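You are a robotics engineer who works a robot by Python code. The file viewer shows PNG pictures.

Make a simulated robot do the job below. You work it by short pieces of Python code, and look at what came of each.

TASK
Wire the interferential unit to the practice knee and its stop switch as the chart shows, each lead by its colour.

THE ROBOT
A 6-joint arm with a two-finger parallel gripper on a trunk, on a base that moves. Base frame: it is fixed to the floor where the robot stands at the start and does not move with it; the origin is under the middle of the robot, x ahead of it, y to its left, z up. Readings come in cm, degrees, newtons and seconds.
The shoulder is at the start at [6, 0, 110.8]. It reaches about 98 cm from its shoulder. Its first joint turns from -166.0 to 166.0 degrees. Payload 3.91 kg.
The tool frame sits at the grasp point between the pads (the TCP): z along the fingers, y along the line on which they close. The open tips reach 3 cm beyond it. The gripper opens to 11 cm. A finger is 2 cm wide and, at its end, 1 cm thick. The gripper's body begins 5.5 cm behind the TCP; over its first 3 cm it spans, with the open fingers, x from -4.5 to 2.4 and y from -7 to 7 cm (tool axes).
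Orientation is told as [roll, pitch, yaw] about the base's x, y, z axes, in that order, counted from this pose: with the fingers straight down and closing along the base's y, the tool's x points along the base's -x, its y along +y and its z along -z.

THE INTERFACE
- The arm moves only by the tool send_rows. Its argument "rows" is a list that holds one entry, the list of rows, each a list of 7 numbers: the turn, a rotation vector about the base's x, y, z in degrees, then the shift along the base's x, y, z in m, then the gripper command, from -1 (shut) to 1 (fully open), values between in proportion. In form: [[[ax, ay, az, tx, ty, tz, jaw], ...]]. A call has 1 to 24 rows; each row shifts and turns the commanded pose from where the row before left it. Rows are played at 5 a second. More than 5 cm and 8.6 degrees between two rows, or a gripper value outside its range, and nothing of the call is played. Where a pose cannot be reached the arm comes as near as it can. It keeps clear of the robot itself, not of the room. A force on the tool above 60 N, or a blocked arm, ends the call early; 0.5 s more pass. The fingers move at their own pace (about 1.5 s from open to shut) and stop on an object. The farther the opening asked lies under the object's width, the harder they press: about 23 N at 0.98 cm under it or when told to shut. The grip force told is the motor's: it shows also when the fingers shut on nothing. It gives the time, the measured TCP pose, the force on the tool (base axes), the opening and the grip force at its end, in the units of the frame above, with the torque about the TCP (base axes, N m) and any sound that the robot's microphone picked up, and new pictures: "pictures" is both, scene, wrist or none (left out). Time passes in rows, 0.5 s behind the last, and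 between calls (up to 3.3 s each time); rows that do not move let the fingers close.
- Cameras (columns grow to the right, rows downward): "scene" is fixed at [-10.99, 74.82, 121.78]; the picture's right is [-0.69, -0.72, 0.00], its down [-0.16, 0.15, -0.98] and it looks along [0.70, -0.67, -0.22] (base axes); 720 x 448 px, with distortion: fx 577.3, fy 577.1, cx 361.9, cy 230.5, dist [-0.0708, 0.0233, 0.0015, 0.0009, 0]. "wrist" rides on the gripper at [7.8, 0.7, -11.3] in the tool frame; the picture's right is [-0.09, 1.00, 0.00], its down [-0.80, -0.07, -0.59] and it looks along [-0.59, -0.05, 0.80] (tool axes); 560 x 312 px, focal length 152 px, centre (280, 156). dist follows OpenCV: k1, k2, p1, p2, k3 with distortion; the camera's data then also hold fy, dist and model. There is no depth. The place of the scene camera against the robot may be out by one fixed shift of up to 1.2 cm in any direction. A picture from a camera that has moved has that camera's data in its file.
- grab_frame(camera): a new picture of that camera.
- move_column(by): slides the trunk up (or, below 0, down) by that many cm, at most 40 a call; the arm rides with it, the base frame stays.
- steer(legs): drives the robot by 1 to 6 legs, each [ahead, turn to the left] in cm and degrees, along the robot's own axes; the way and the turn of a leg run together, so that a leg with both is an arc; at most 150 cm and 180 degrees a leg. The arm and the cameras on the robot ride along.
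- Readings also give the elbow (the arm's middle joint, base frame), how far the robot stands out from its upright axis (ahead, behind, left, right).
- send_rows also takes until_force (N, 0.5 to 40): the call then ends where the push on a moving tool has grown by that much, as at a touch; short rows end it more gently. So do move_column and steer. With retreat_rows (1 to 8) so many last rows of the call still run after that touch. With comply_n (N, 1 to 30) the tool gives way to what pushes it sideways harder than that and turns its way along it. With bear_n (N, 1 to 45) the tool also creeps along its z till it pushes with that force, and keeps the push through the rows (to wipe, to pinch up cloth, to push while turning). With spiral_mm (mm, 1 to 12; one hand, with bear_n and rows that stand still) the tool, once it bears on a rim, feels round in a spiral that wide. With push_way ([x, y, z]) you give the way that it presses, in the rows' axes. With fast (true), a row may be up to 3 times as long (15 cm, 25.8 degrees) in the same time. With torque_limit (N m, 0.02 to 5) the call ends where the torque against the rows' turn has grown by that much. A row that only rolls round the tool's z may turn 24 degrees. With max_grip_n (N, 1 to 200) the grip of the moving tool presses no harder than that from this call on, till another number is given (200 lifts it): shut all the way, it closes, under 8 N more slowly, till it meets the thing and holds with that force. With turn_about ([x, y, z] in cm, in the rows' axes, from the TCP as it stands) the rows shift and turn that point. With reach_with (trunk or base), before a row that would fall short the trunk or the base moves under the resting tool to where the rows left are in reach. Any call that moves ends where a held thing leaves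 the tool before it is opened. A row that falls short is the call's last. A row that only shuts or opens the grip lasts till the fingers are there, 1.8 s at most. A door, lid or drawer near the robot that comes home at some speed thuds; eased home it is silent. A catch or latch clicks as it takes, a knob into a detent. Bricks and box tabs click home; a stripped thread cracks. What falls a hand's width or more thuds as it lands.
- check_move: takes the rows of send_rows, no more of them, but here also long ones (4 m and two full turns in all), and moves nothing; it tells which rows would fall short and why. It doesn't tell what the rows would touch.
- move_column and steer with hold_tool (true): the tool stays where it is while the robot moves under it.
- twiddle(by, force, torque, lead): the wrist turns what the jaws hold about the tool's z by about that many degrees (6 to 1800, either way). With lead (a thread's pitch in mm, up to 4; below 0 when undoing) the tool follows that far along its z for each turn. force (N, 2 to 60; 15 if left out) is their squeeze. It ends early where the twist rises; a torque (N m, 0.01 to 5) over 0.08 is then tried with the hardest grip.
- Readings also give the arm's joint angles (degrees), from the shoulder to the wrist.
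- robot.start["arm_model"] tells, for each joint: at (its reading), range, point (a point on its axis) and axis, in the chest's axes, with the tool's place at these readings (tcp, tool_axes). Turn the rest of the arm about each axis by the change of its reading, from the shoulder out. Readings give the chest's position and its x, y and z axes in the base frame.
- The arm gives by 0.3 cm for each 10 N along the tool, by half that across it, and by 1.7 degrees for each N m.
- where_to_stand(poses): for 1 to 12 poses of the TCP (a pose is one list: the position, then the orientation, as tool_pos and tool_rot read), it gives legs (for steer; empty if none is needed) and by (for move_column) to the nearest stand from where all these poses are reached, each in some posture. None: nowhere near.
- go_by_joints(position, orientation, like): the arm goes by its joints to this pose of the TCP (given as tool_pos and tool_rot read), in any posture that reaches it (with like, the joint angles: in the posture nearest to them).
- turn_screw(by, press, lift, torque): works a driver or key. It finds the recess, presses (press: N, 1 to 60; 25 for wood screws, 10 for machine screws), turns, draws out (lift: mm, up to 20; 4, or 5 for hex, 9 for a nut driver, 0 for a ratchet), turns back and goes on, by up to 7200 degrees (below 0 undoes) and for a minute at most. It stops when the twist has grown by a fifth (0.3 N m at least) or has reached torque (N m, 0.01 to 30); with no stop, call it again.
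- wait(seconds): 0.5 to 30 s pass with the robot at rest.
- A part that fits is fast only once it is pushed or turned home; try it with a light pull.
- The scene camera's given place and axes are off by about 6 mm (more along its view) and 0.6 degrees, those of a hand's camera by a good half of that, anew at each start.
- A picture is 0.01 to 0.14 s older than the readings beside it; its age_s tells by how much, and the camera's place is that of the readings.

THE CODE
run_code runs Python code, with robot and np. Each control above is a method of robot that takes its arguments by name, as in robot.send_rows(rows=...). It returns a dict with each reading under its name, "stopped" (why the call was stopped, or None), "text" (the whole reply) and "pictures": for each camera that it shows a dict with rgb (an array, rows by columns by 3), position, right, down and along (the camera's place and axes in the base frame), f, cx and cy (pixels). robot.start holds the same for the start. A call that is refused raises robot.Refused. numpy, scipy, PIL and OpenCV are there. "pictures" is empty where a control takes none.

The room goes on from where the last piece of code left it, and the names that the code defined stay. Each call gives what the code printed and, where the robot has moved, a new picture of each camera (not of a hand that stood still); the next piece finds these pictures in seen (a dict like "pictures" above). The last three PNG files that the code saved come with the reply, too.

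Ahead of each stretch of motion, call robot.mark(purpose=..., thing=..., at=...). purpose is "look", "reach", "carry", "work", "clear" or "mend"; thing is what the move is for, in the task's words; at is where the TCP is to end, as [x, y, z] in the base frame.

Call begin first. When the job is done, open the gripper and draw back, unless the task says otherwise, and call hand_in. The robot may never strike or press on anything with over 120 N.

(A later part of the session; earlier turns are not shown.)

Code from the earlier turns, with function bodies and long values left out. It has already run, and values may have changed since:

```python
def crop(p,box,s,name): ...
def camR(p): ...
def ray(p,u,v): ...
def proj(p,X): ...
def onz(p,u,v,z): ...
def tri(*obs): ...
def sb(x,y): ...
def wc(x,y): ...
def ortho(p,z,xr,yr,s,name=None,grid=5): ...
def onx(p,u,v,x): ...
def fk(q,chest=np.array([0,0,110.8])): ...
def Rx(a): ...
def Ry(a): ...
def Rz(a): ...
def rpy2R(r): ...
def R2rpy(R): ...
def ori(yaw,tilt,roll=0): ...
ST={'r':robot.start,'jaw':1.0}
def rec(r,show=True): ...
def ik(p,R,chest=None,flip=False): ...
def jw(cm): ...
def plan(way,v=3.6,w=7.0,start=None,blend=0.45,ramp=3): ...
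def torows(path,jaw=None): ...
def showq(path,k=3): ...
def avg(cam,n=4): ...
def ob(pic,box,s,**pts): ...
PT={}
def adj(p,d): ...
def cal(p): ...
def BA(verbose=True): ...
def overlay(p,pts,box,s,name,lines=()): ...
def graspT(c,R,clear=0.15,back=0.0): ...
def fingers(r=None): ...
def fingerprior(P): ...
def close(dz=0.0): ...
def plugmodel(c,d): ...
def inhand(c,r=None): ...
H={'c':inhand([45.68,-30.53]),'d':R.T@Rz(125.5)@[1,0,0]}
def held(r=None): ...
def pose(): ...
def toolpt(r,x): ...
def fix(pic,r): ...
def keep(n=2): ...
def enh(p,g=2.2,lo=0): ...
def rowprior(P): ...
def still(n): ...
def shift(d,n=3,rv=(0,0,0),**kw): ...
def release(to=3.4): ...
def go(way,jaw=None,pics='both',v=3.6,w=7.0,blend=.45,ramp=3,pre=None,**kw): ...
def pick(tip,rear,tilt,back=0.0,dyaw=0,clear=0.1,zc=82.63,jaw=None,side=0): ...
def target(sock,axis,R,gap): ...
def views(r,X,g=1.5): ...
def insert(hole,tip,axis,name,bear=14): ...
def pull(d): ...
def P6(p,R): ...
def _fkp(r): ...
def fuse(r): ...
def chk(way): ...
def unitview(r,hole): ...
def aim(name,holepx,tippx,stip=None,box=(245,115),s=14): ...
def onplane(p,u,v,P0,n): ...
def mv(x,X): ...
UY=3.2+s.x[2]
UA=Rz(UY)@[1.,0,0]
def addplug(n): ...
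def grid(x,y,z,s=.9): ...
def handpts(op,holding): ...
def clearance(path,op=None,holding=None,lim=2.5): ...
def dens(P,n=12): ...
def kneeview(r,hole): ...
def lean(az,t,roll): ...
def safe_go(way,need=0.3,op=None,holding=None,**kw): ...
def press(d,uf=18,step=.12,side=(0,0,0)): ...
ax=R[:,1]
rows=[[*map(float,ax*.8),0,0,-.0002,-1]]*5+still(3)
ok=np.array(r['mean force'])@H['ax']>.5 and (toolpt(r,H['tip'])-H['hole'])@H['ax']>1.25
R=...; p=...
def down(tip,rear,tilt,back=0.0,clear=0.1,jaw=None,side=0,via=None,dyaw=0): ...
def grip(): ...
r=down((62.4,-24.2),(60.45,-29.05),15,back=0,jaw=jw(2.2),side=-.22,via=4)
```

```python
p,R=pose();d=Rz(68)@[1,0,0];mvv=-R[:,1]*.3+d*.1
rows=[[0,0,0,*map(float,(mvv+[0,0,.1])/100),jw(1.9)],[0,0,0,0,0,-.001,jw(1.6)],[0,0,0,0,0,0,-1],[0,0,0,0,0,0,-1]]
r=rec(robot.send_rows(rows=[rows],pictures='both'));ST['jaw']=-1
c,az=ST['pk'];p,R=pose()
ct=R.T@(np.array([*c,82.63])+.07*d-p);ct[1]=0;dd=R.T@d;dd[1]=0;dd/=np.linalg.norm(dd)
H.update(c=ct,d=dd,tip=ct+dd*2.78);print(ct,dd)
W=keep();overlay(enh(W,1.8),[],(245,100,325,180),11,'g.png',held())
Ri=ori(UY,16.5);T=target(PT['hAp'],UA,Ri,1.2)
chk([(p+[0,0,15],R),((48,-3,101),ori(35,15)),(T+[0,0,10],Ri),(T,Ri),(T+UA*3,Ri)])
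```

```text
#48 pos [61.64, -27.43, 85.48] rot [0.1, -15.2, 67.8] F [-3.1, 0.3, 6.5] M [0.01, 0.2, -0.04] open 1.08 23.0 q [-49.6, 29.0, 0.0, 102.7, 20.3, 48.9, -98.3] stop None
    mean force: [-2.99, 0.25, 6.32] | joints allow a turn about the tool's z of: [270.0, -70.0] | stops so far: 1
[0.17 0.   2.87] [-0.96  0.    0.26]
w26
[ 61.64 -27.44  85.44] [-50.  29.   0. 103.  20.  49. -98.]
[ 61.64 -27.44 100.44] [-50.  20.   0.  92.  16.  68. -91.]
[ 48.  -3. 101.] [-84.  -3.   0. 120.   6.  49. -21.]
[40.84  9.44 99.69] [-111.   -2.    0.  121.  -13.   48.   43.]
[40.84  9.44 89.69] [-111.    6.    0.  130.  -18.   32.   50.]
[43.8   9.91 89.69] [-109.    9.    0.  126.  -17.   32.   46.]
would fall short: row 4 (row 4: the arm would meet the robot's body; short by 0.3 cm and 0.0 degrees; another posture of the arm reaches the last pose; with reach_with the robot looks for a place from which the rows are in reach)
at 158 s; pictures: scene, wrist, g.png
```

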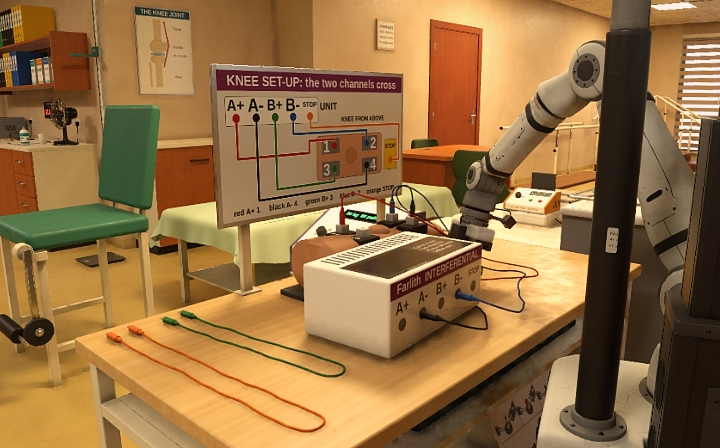

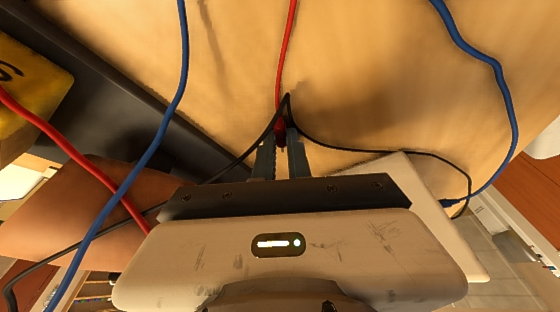

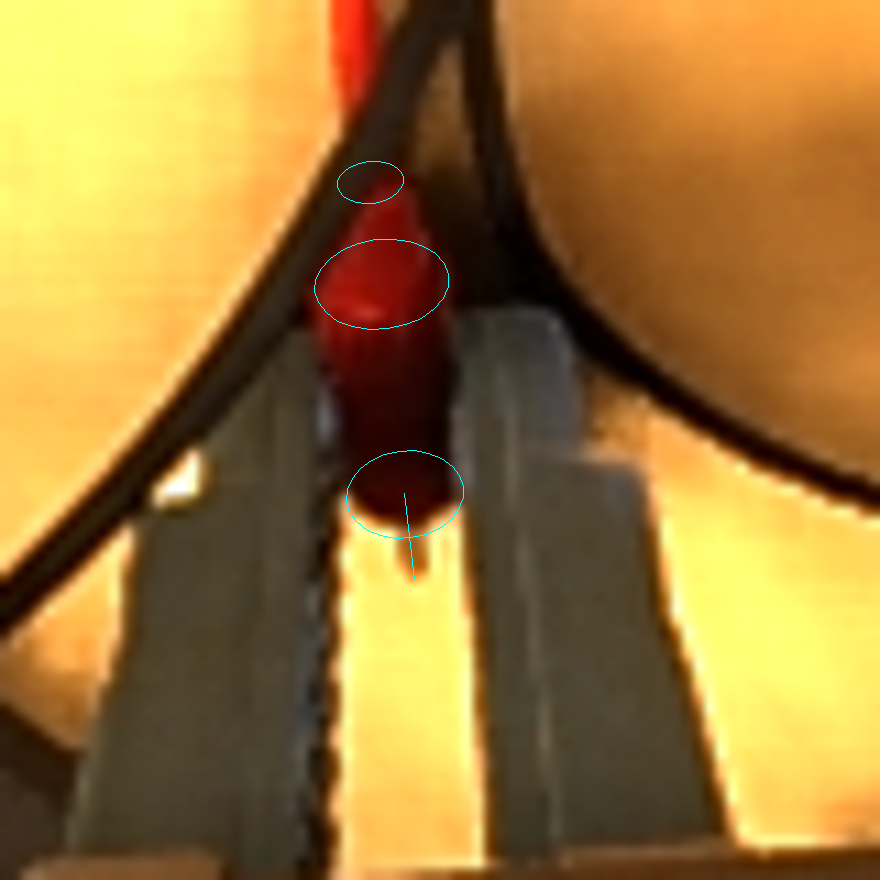

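```python
robot.mark(purpose='carry',thing='red lead to A+',at=list(map(float,T+UA*2.6)))
r=safe_go([(p+[-1,1,13],ori(66,15)),((55,-16,101.5),ori(58,15))],v=2.4)
crop(r['pictures']['wrist'],(0,0,560,220),3,'a.png')
if r['opening']>.9 and np.linalg.norm(r['contact_force'])<3:
    r=rec(robot.steer(legs=[[-17,0],[0,66.6]],hold_tool=True));print(r['robot x, y, heading'],r['chest position'])
    W=keep();overlay(enh(W,1.3),[],(245,100,325,180),11,'g.png',held())
    crop(r['pictures']['scene'],(320,150,570,330),6,'c.png')
```

```text
0 [ 61.64 -27.44  85.44] [-50.  29.   0. 103.  20.  49. -98.]
4 [ 61.18 -26.98  91.4 ] [-50.  24.   0. 101.  18.  55. -94.]
8 [ 59.57 -24.42  98.43] [-52.  16.   0. 100.  17.  62. -86.]
12 [ 55.82 -17.51 101.06] [-60.   8.   0. 107.  16.  60. -73.]
14 [ 55.  -16.  101.5] [-62.   6.   0. 108.  15.  60. -70.]
  near ('table', 'finger') 0.3 at 0.0 span 0.0 2.0 of 14
  near ('table', 'plug') 0.0 at 0.0 span 0.0 2.25 of 14
  near ('unit', 'plug') 2.4 at 11.0 span 10.75 11.25 of 14
every row is in reach 0.4162505992324692
#49 pos [54.94, -15.82, 101.32] rot [-0.2, -15.0, 58.0] F [-0.6, -0.2, 0.3] M [0.01, 0.01, 0.03] open 1.08 23.4 q [-62.1, 5.9, 0.0, 108.8, 15.4, 59.1, -69.8] stop None
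    joints allow a turn about the tool's z of: [240.0, -100.0] | stops so far: 1
#50 pos [55.41, -14.93, 101.33] rot [0.0, -14.9, 59.3] F [-0.1, -0.6, -0.7] M [0.01, 0.01, 0.03] open 1.08 22.7 q [24.7, 16.8, 0.0, 94.3, 16.0, 67.7, -89.1] stop None
    stops so far: 1
[0.05, 1.23, 0.9] [0.09, 1.03, 93.79]
w27
at 176 s; pictures: scene, wrist, a.png, g.png, c.png
```

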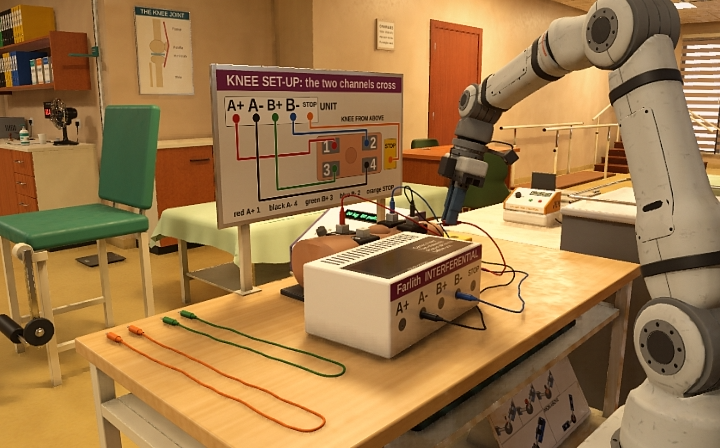

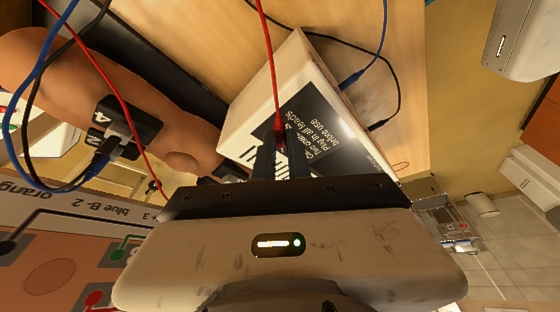

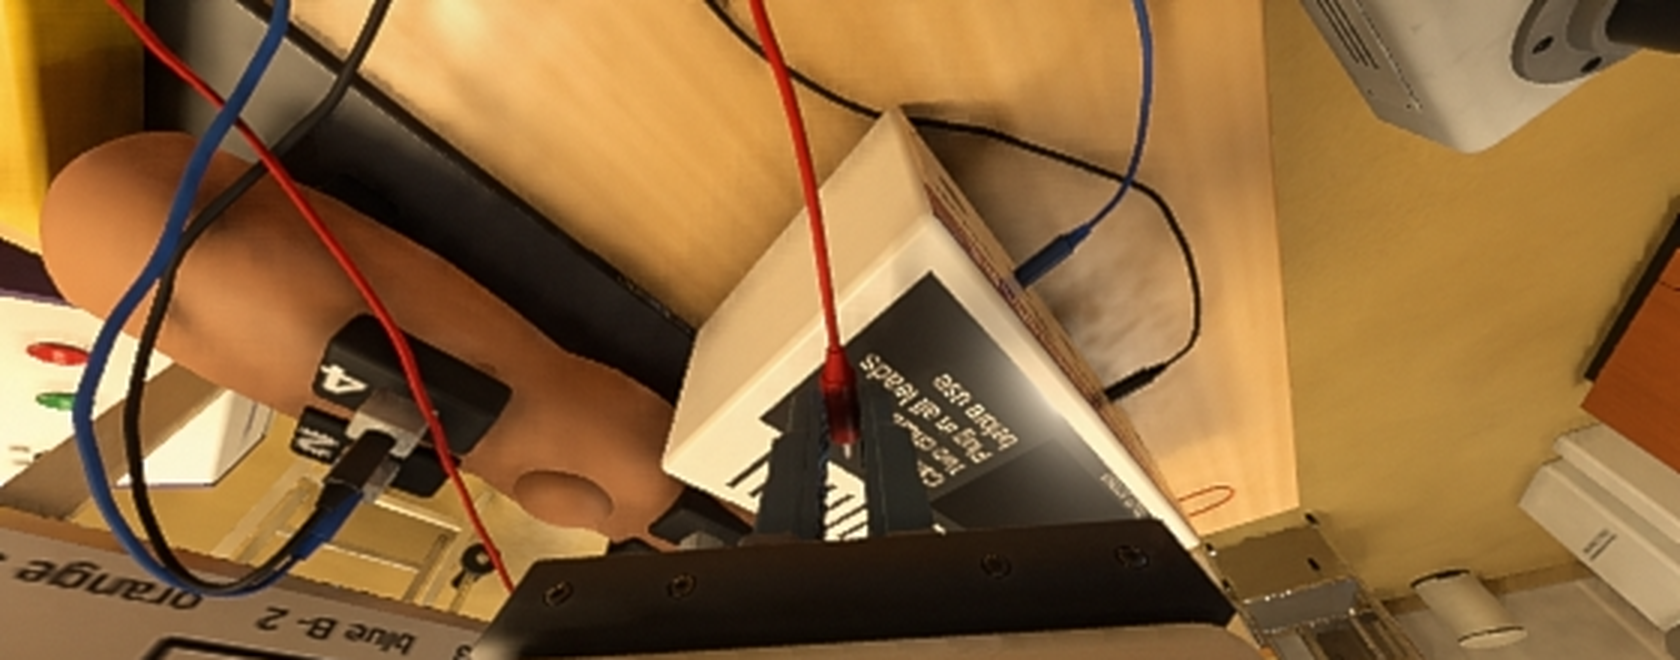

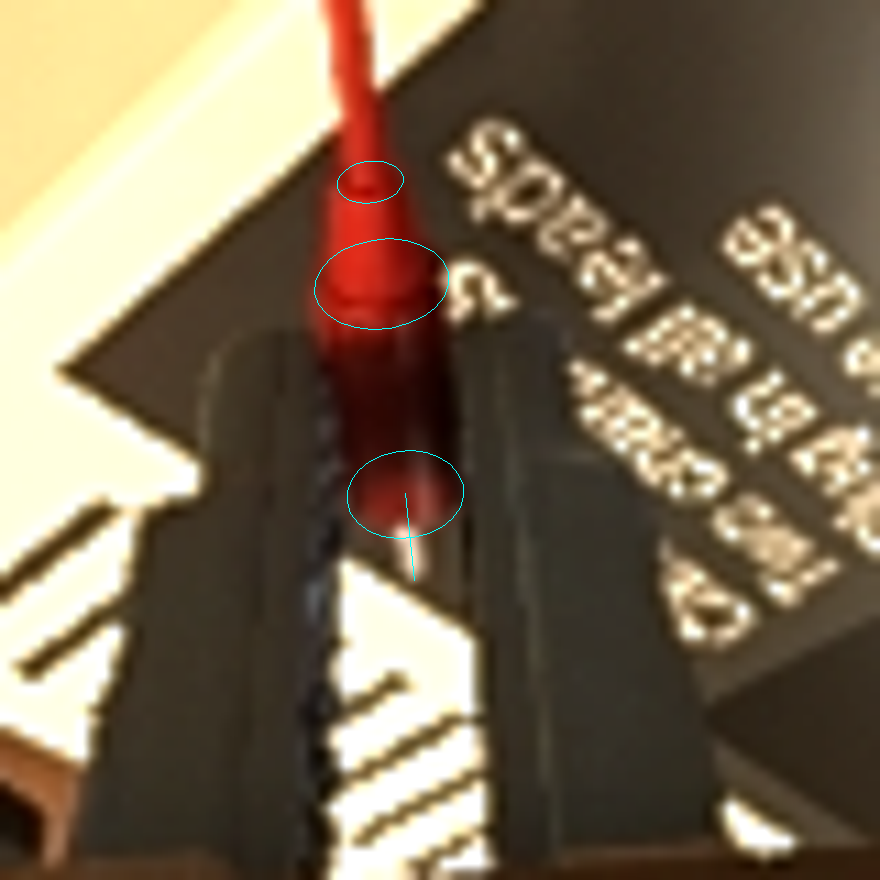

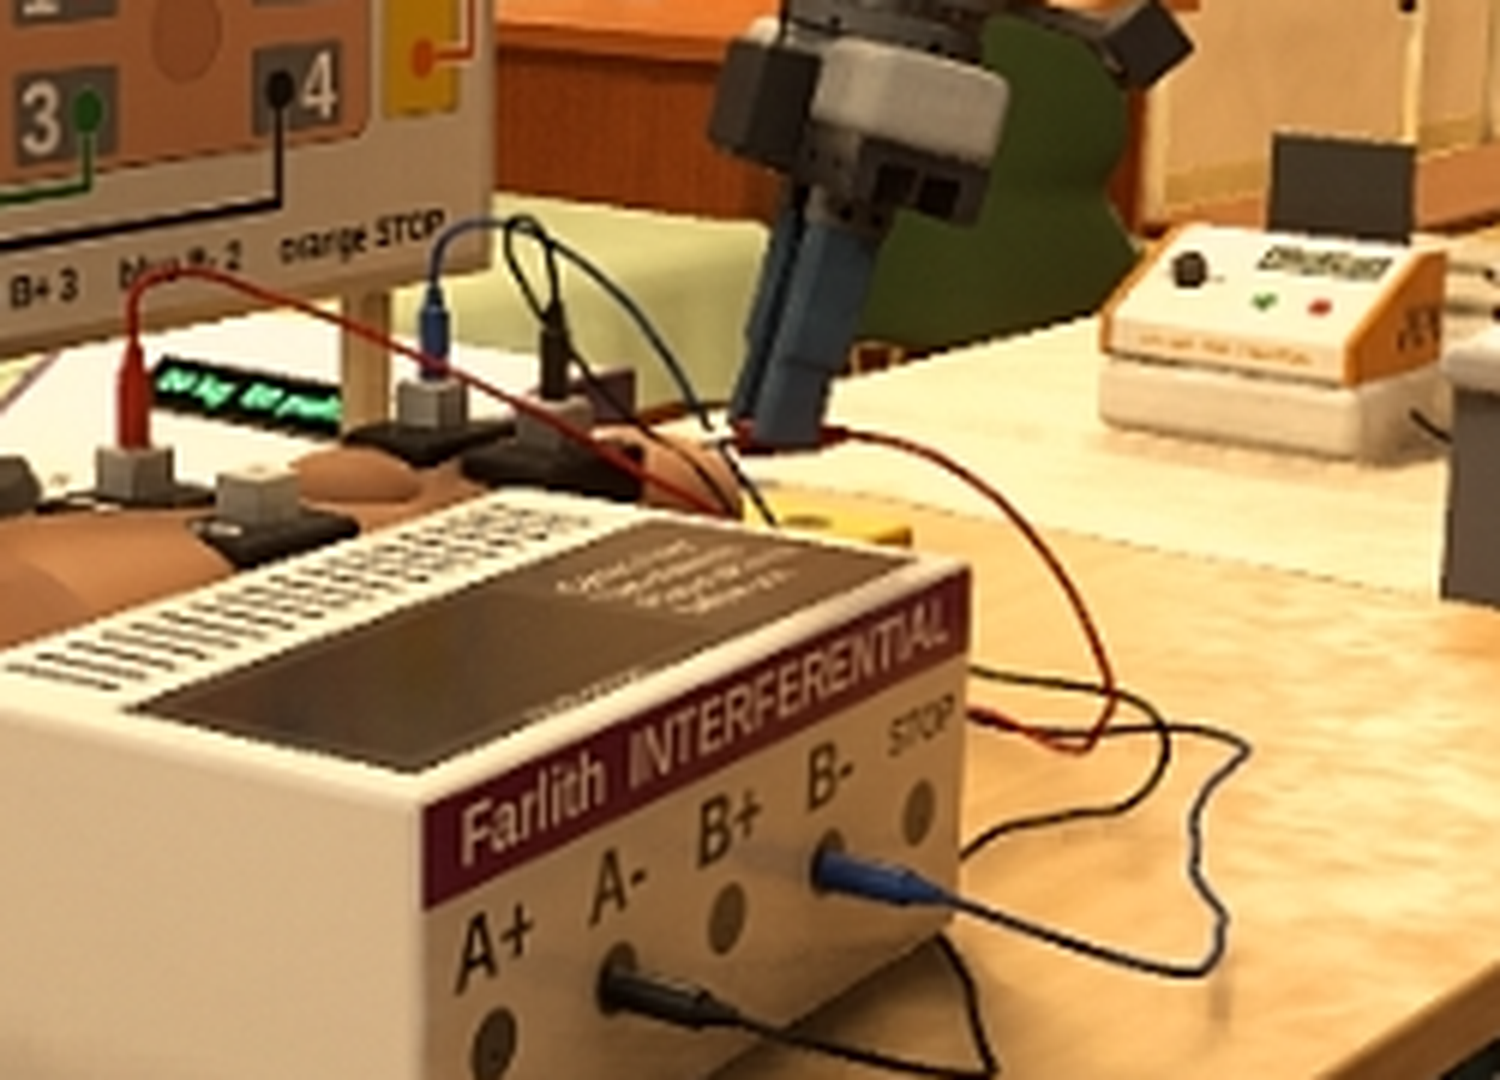

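```python
H['c']=H['c']-.05*H['d'];H['tip']=H['c']+2.78*H['d']
T=target(PT['hAp'],UA,Ri,1.0)
r=safe_go([((50,3,100.5),ori(45,15)),(T+[.3,0,9.5],ori(16,16))],v=1.8,w=5)
crop(r['pictures']['wrist'],(0,0,560,260),3,'a.png')
crop(r['pictures']['scene'],(320,170,570,350),6,'c.png')
```

```text
0 [ 55.41 -14.93 101.33] [ 25.  17.   0.  95.  16.  68. -89.]
4 [ 54.08 -10.54 101.13] [ 20.  12.   0. 101.  16.  64. -82.]
8 [ 52.12  -4.03 100.83] [ 13.   7.   0. 108.  16.  59. -70.]
12 [ 49.67   2.14 100.45] [  5.   2.   0. 115.  14.  54. -55.]
16 [45.03  6.74 99.74] [ -4.  -5.   0. 124.   8.  47. -28.]
20 [41.39  9.48 99.19] [-12. -10.   0. 130.   1.  45.  -4.]
  near ('unit', 'plug') 1.4 at 17.0 span 9.5 20.0 of 20
  near ('unit', 'finger') 1.9 at 15.8 span 12.0 18.5 of 20
every row is in reach 1.36110491722143
#51 pos [41.32, 9.55, 99.14] rot [0.0, -16.2, 16.3] F [-0.2, -0.6, 0.3] M [0.0, -0.01, 0.02] open 1.08 22.8 q [-12.1, -10.1, 0.0, 129.7, 1.3, 44.4, -4.2] stop None
    joints allow a turn about the tool's z of: [170.0, -170.0] | stops so far: 1
at 180 s; pictures: scene, wrist, a.png, c.png
```

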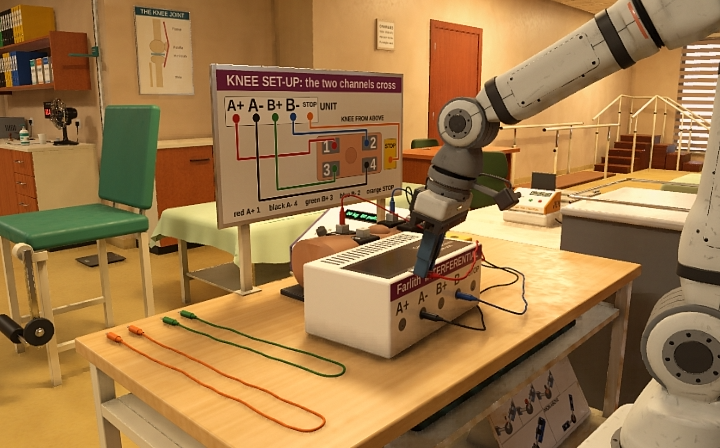

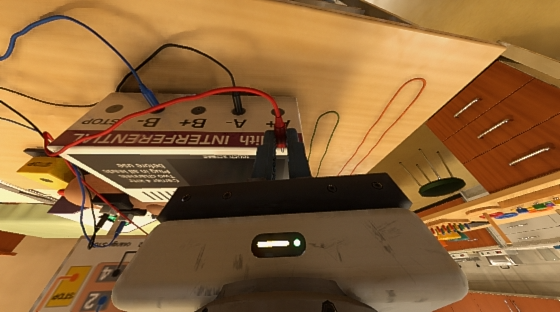

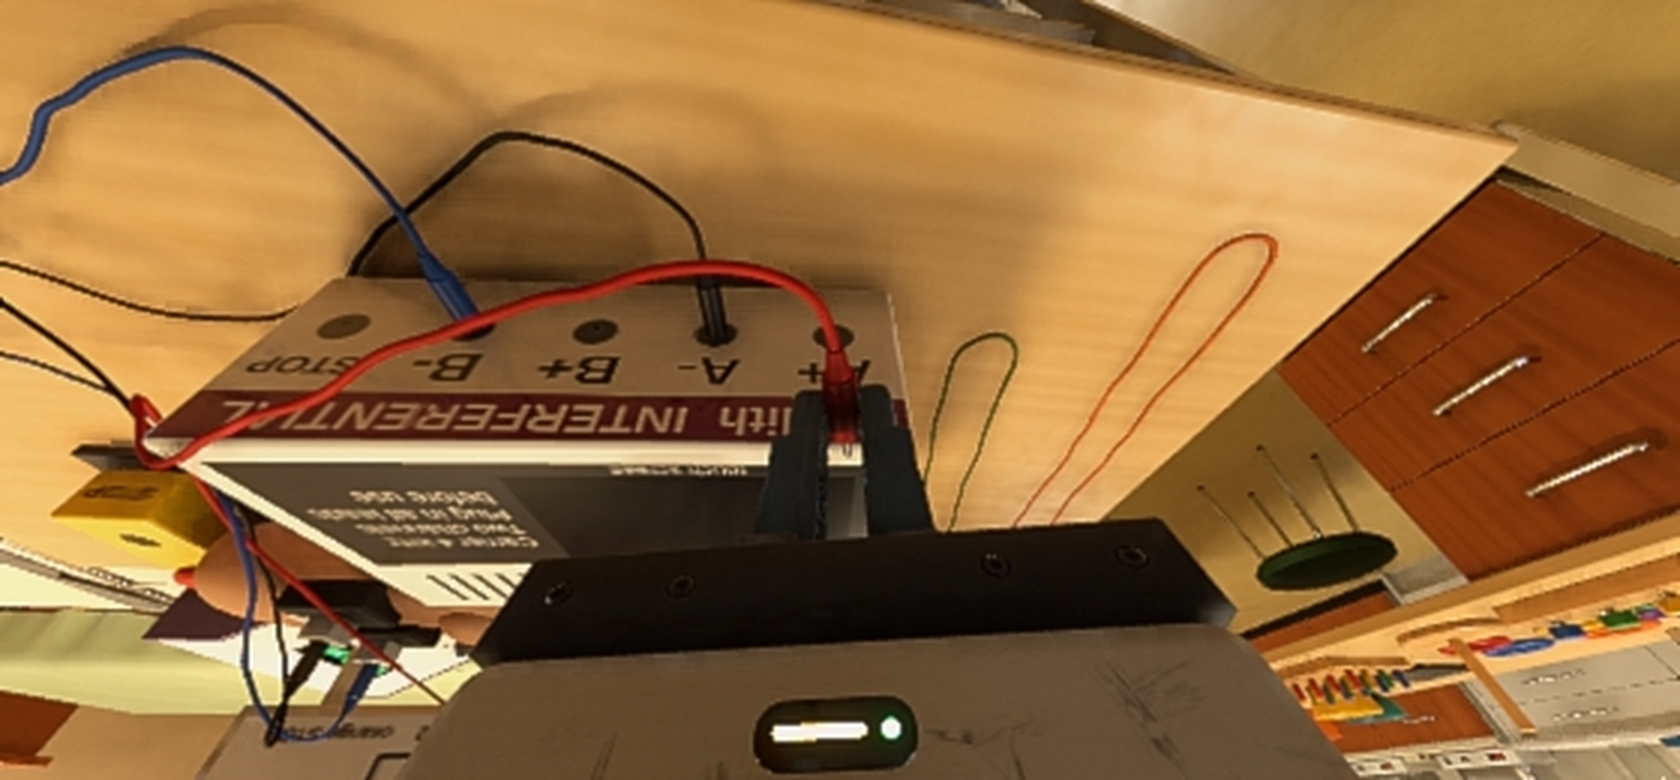

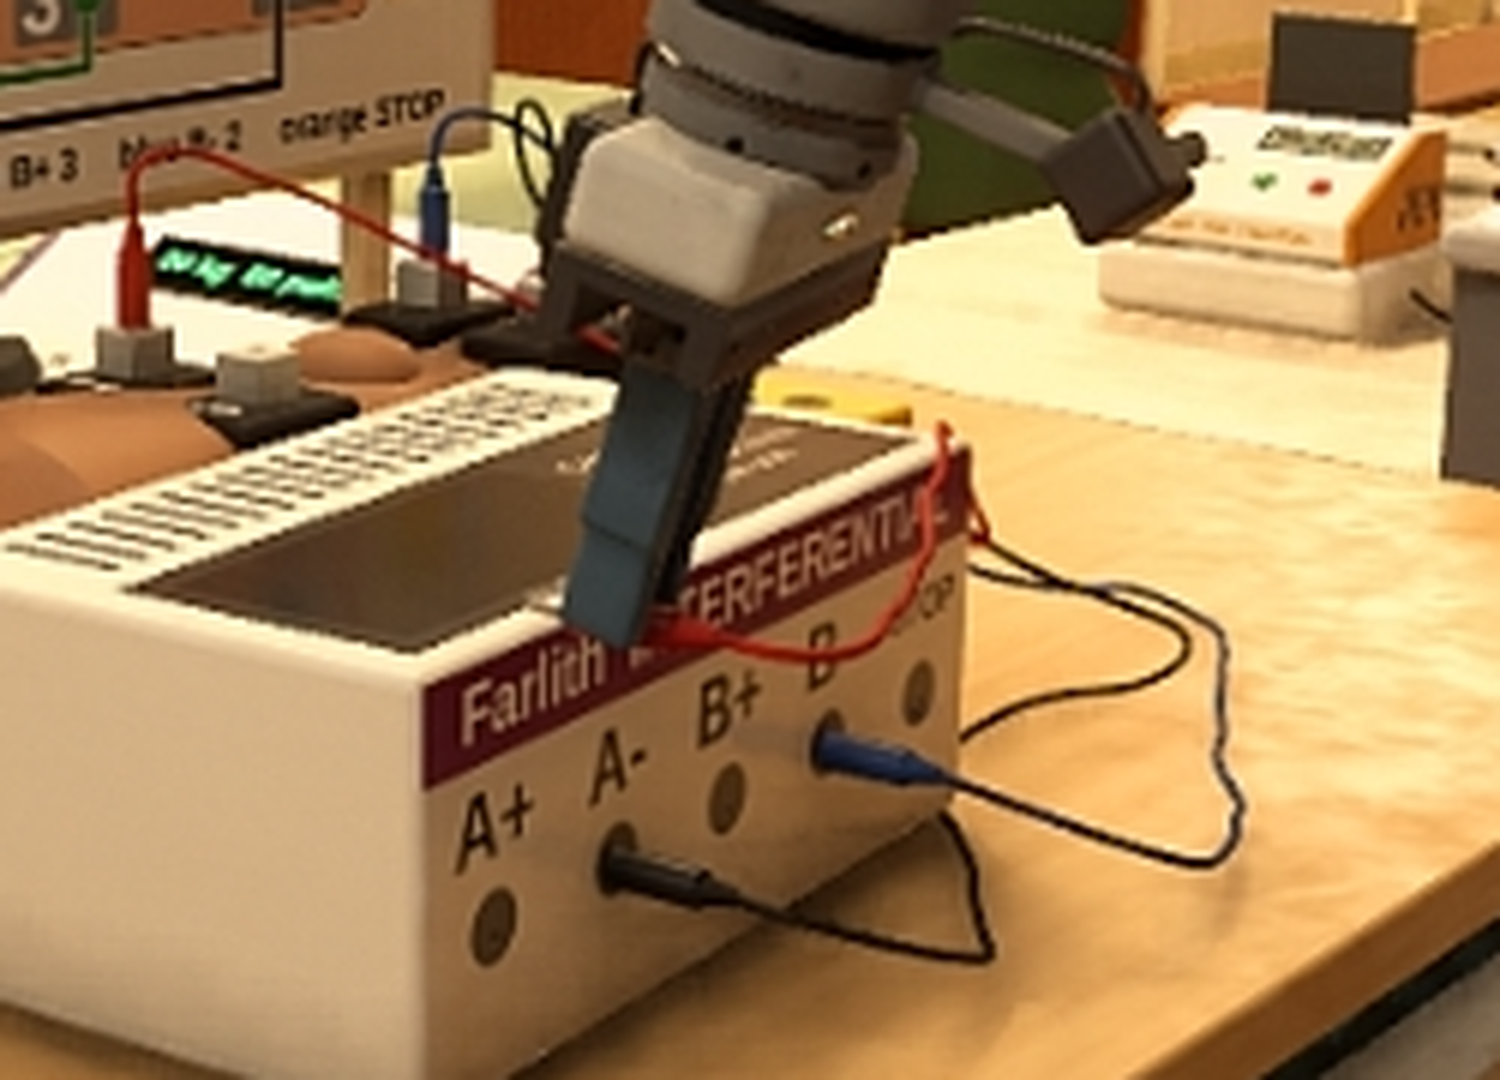

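```python
r=safe_go([(T+[-.4,0,5],ori(UY+2,16.5)),(T,Ri)],v=1.8,w=5)
W=unitview(r,PT['hAp'])
```

```text
0 [41.34  9.56 99.16] [-12. -10.   0. 130.   1.  44.  -4.]
4 [40.79  9.49 94.44] [-13.  -8.   0. 136.  -1.  36.   4.]
8 [41.09  9.48 89.69] [-13.  -2.   0. 139.  -3.  26.   8.]
  near ('unit', 'plug') 1.0 at 2.0 span 0.0 8.0 of 8
  near ('unit', 'finger') 2.4 at 2.0 span 1.5 2.25 of 8
  near ('unit', 'body') 2.2 at 8.0 span 7.25 8.0 of 8
every row is in reach 1.0180183634329198
#52 pos [41.2, 9.36, 89.6] rot [0.1, -16.4, 8.9] F [0.6, 0.3, -0.3] M [-0.02, 0.0, 0.0] open 1.08 22.9 q [-13.0, -1.9, 0.0, 139.1, -3.0, 26.5, 7.4] stop None
    joints allow a turn about the tool's z of: [160.0, -180.0] | stops so far: 1
w28
(np.int64(378), np.int64(306), np.int64(458), np.int64(346))
at 182 s; pictures: scene, wrist, a.png, b.png, c.png
```

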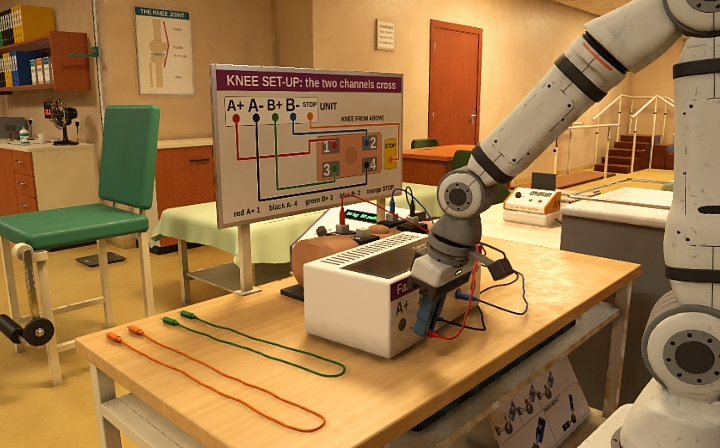

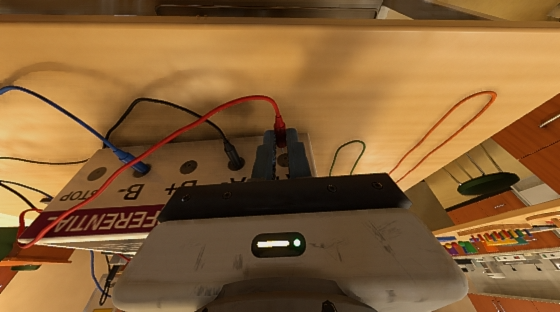

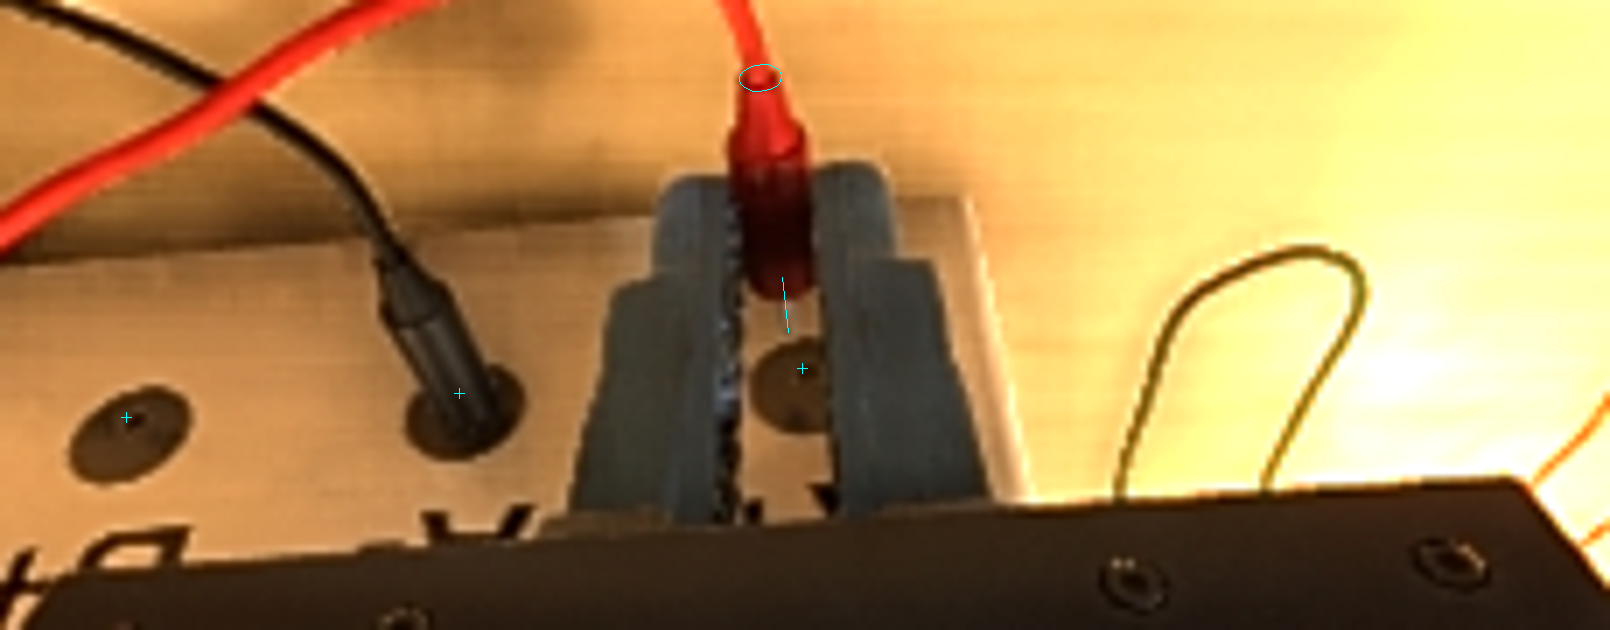

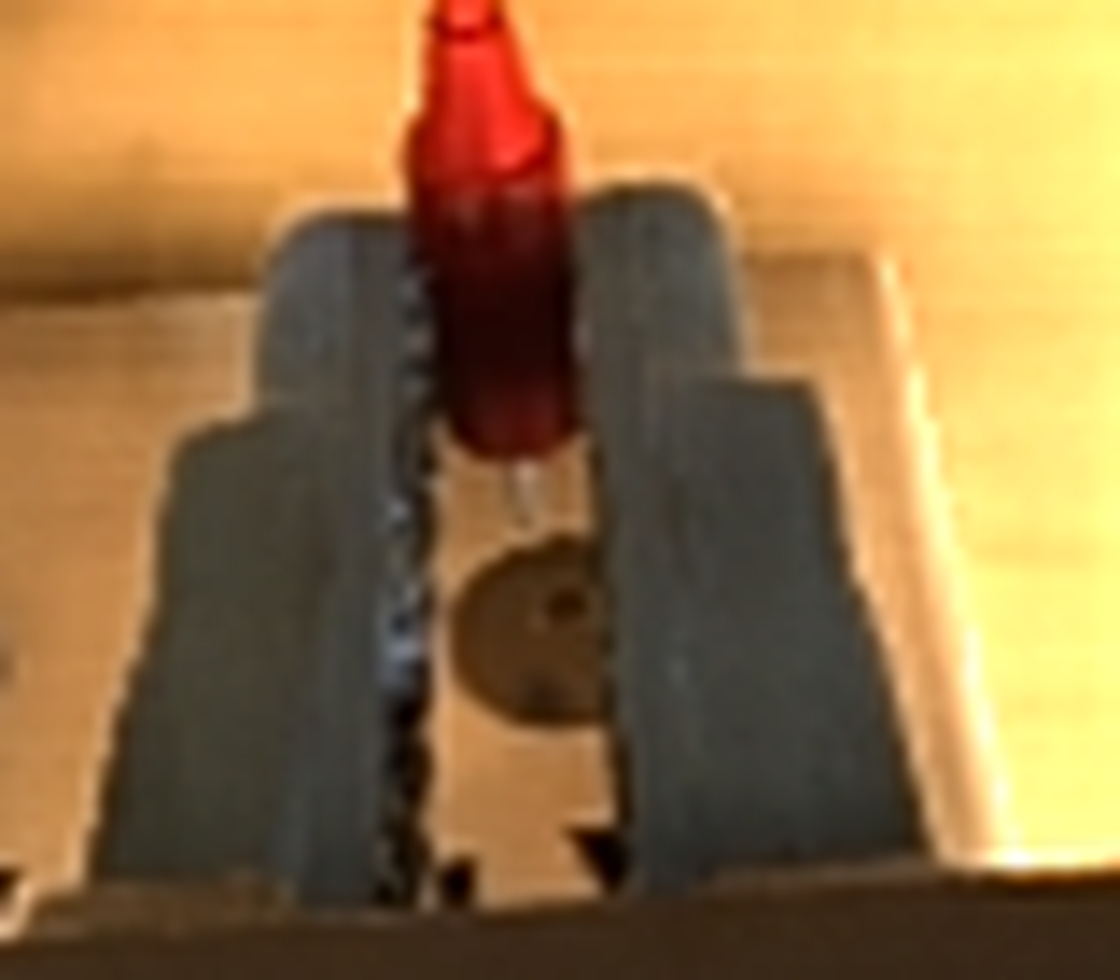

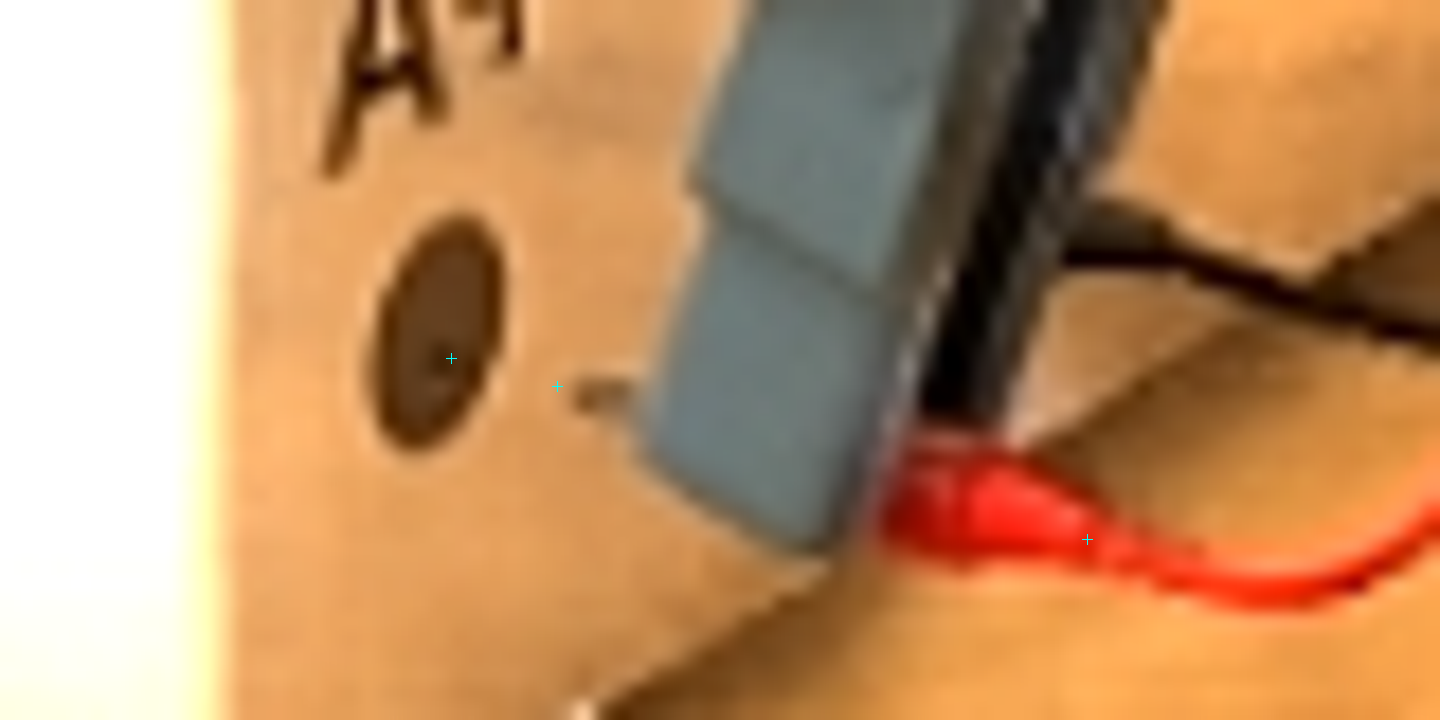

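```python
h,t=aim('hAp',(565,602),(526,522),(570,392))
if np.linalg.norm(np.cross(h-t,UA))<.45:
    r=insert(h,t,UA,'red lead into A+',bear=13)
    if 'snap' in str(r.get('heard')): r=pull(.26)
```

```text
model [45.44 10.26 86.99] [44.47  9.83 86.87] [0.97 0.43 0.13]
tri [45.36 10.25 87.02] [44.37  9.82 86.89] [0.99 0.43 0.13] [0.03 0.03] [0.04 0.04]
#53 pos [41.93, 9.65, 89.82] rot [0.0, -16.3, 9.0] F [0.1, 0.5, 0.0] M [-0.02, 0.0, 0.02] open 1.08 22.8 q [-13.4, -1.2, 0.0, 137.8, -3.2, 27.1, 7.9] stop None
    joints allow a turn about the tool's z of: [160.0, -180.0] | stops so far: 1
#54 pos [43.93, 10.15, 89.83] rot [-0.5, -12.2, 8.7] F [-5.0, -0.5, 0.5] M [0.0, 0.07, 0.03] open 1.08 23.0 q [-13.3, 3.2, 0.0, 132.0, -3.1, 32.7, 7.9] stop stopped in row 10: it sank and bears again, or is held from two sides; the commanded pose is now the measured one
    mean force: [-5.07, -1.18, -0.57] | joints allow a turn about the tool's z of: [160.0, -180.0] | the tool went since the first touch: [0.79, 0.17, 0.15] | heard: snap | stops so far: 1 | stopped in row 10: it sank and bears again, or is held from two sides; the commanded pose is now the measured one
tip-hole [ 1.66  0.35 -0.09] depth 1.6938998553902382
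#55 pos [43.9, 10.15, 89.8] rot [-0.7, -12.7, 8.7] F [3.2, 0.3, 1.1] M [0.02, -0.15, -0.01] open 1.08 22.8 q [-13.4, 2.8, 0.0, 132.5, -3.4, 32.0, 8.3] stop None
    mean force: [2.38, -0.31, 1.74] | joints allow a turn about the tool's z of: [160.0, -180.0] | stops so far: 1
pull N 2.3030612566290065 depth 1.6675388486275216
at 190 s; pictures: scene, wrist, a.png, b.png
```

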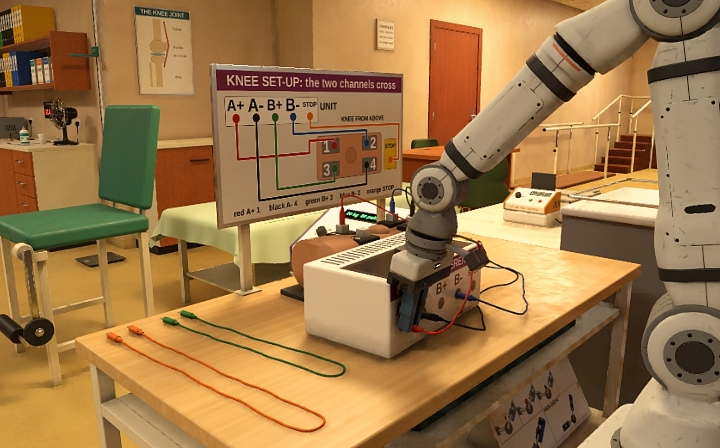

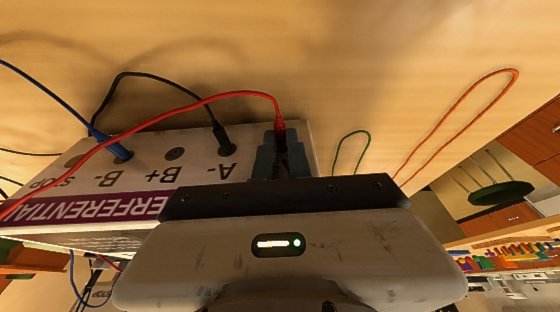

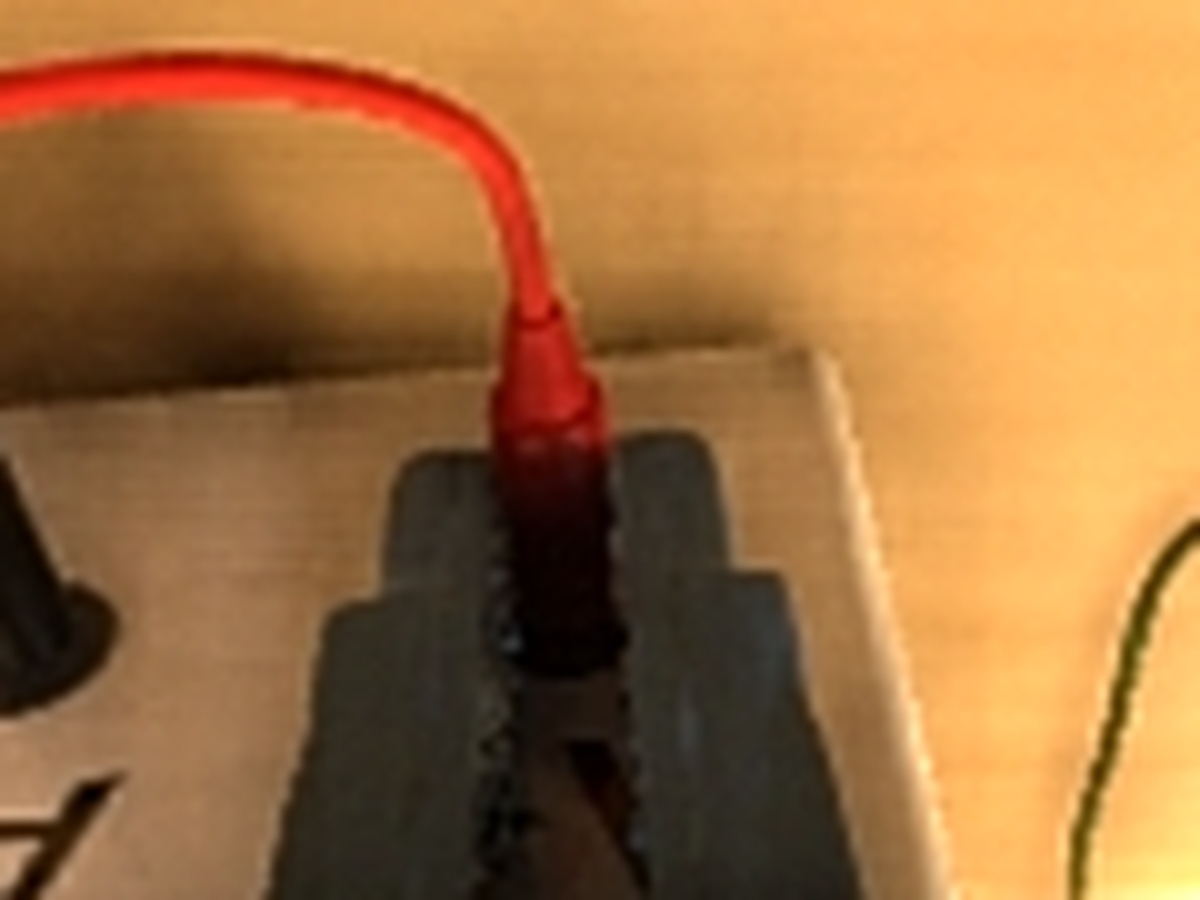

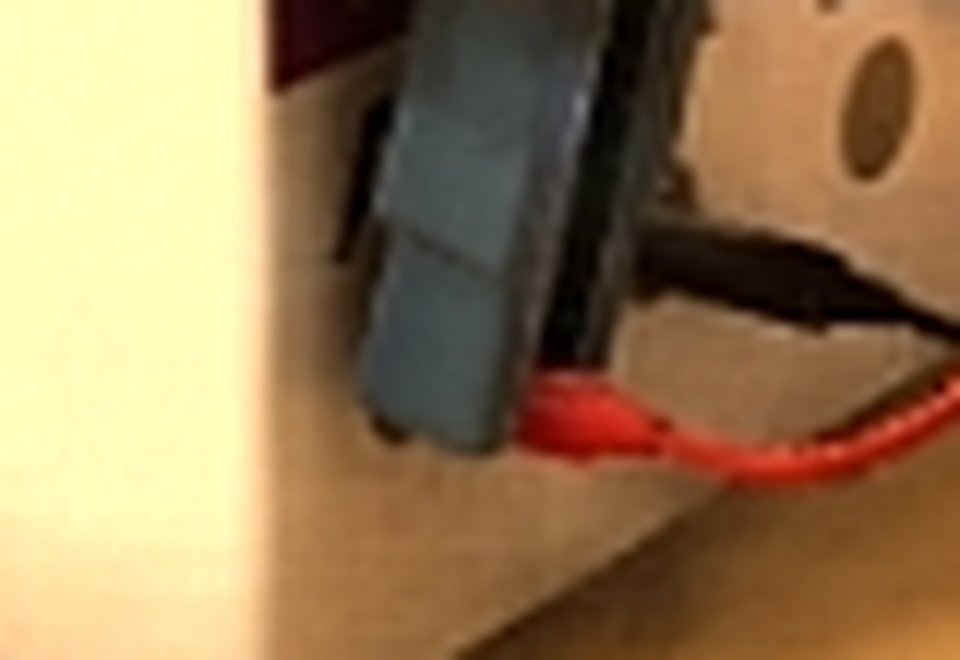

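```python
addplug('hAp')
p,R=pose();Rg=ori(184,-45);G=graspT([84.3,27.25],Rg)
way=[(p+[-3,1,10],R),((58,24,103),lean(5,25,90)),(G+[-.5,0,5.5],Rg)]
robot.mark(purpose='reach',thing='green lead',at=list(map(float,G)))
r=safe_go(way,op=3.2,holding=False,pre=3.2,w=8.3)
W=keep()
crop(W,(0,0,560,220),3,'a.png')
ortho(cal(W),82.63,(79,90),(23,35),70,'b.png',1)
S=avg('scene',4)
overlay(enh(S,1.4),[PT[n] for n in('Bp','St')],(385,240,505,345),11,'c.png')
```

```text
0 [43.93 10.06 89.86] [-13.   3.   0. 133.  -3.  32.   8.]
4 [41.76 11.19 98.4 ] [-16.  -7.   0. 128.  -4.  47.   9.]
8 [ 47.07  15.72 100.99] [-22.  -1.   0. 117. -10.  48. -11.]
12 [ 53.7   20.44 101.88] [-25.   8.   0. 107. -14.  46. -38.]
16 [ 61.21  23.77 100.64] [-26.  18.   0.  97. -19.  43. -66.]
20 [69.72 25.51 96.98] [-25.  29.   0.  87. -28.  36. -92.]
24 [78.61 26.66 92.42] [ -22.   42.    0.   76.  -35.   27. -120.]
27 [82.39 27.15 90.48] [ -21.   47.    0.   69.  -33.   23. -136.]
  near ('unit', 'finger') -0.1 at 0.0 span 0.0 4.75 of 27
  near ('unit', 'body') 1.0 at 0.0 span 0.0 1.25 of 27
  near ('plug hAp', 'finger') 0.8 at 1.0 span 0.0 2.0 of 27
every row is in reach 0.046353959488778074
NOT MOVED
w29
at 190 s; pictures: scene, wrist, a.png, b.png, c.png
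```

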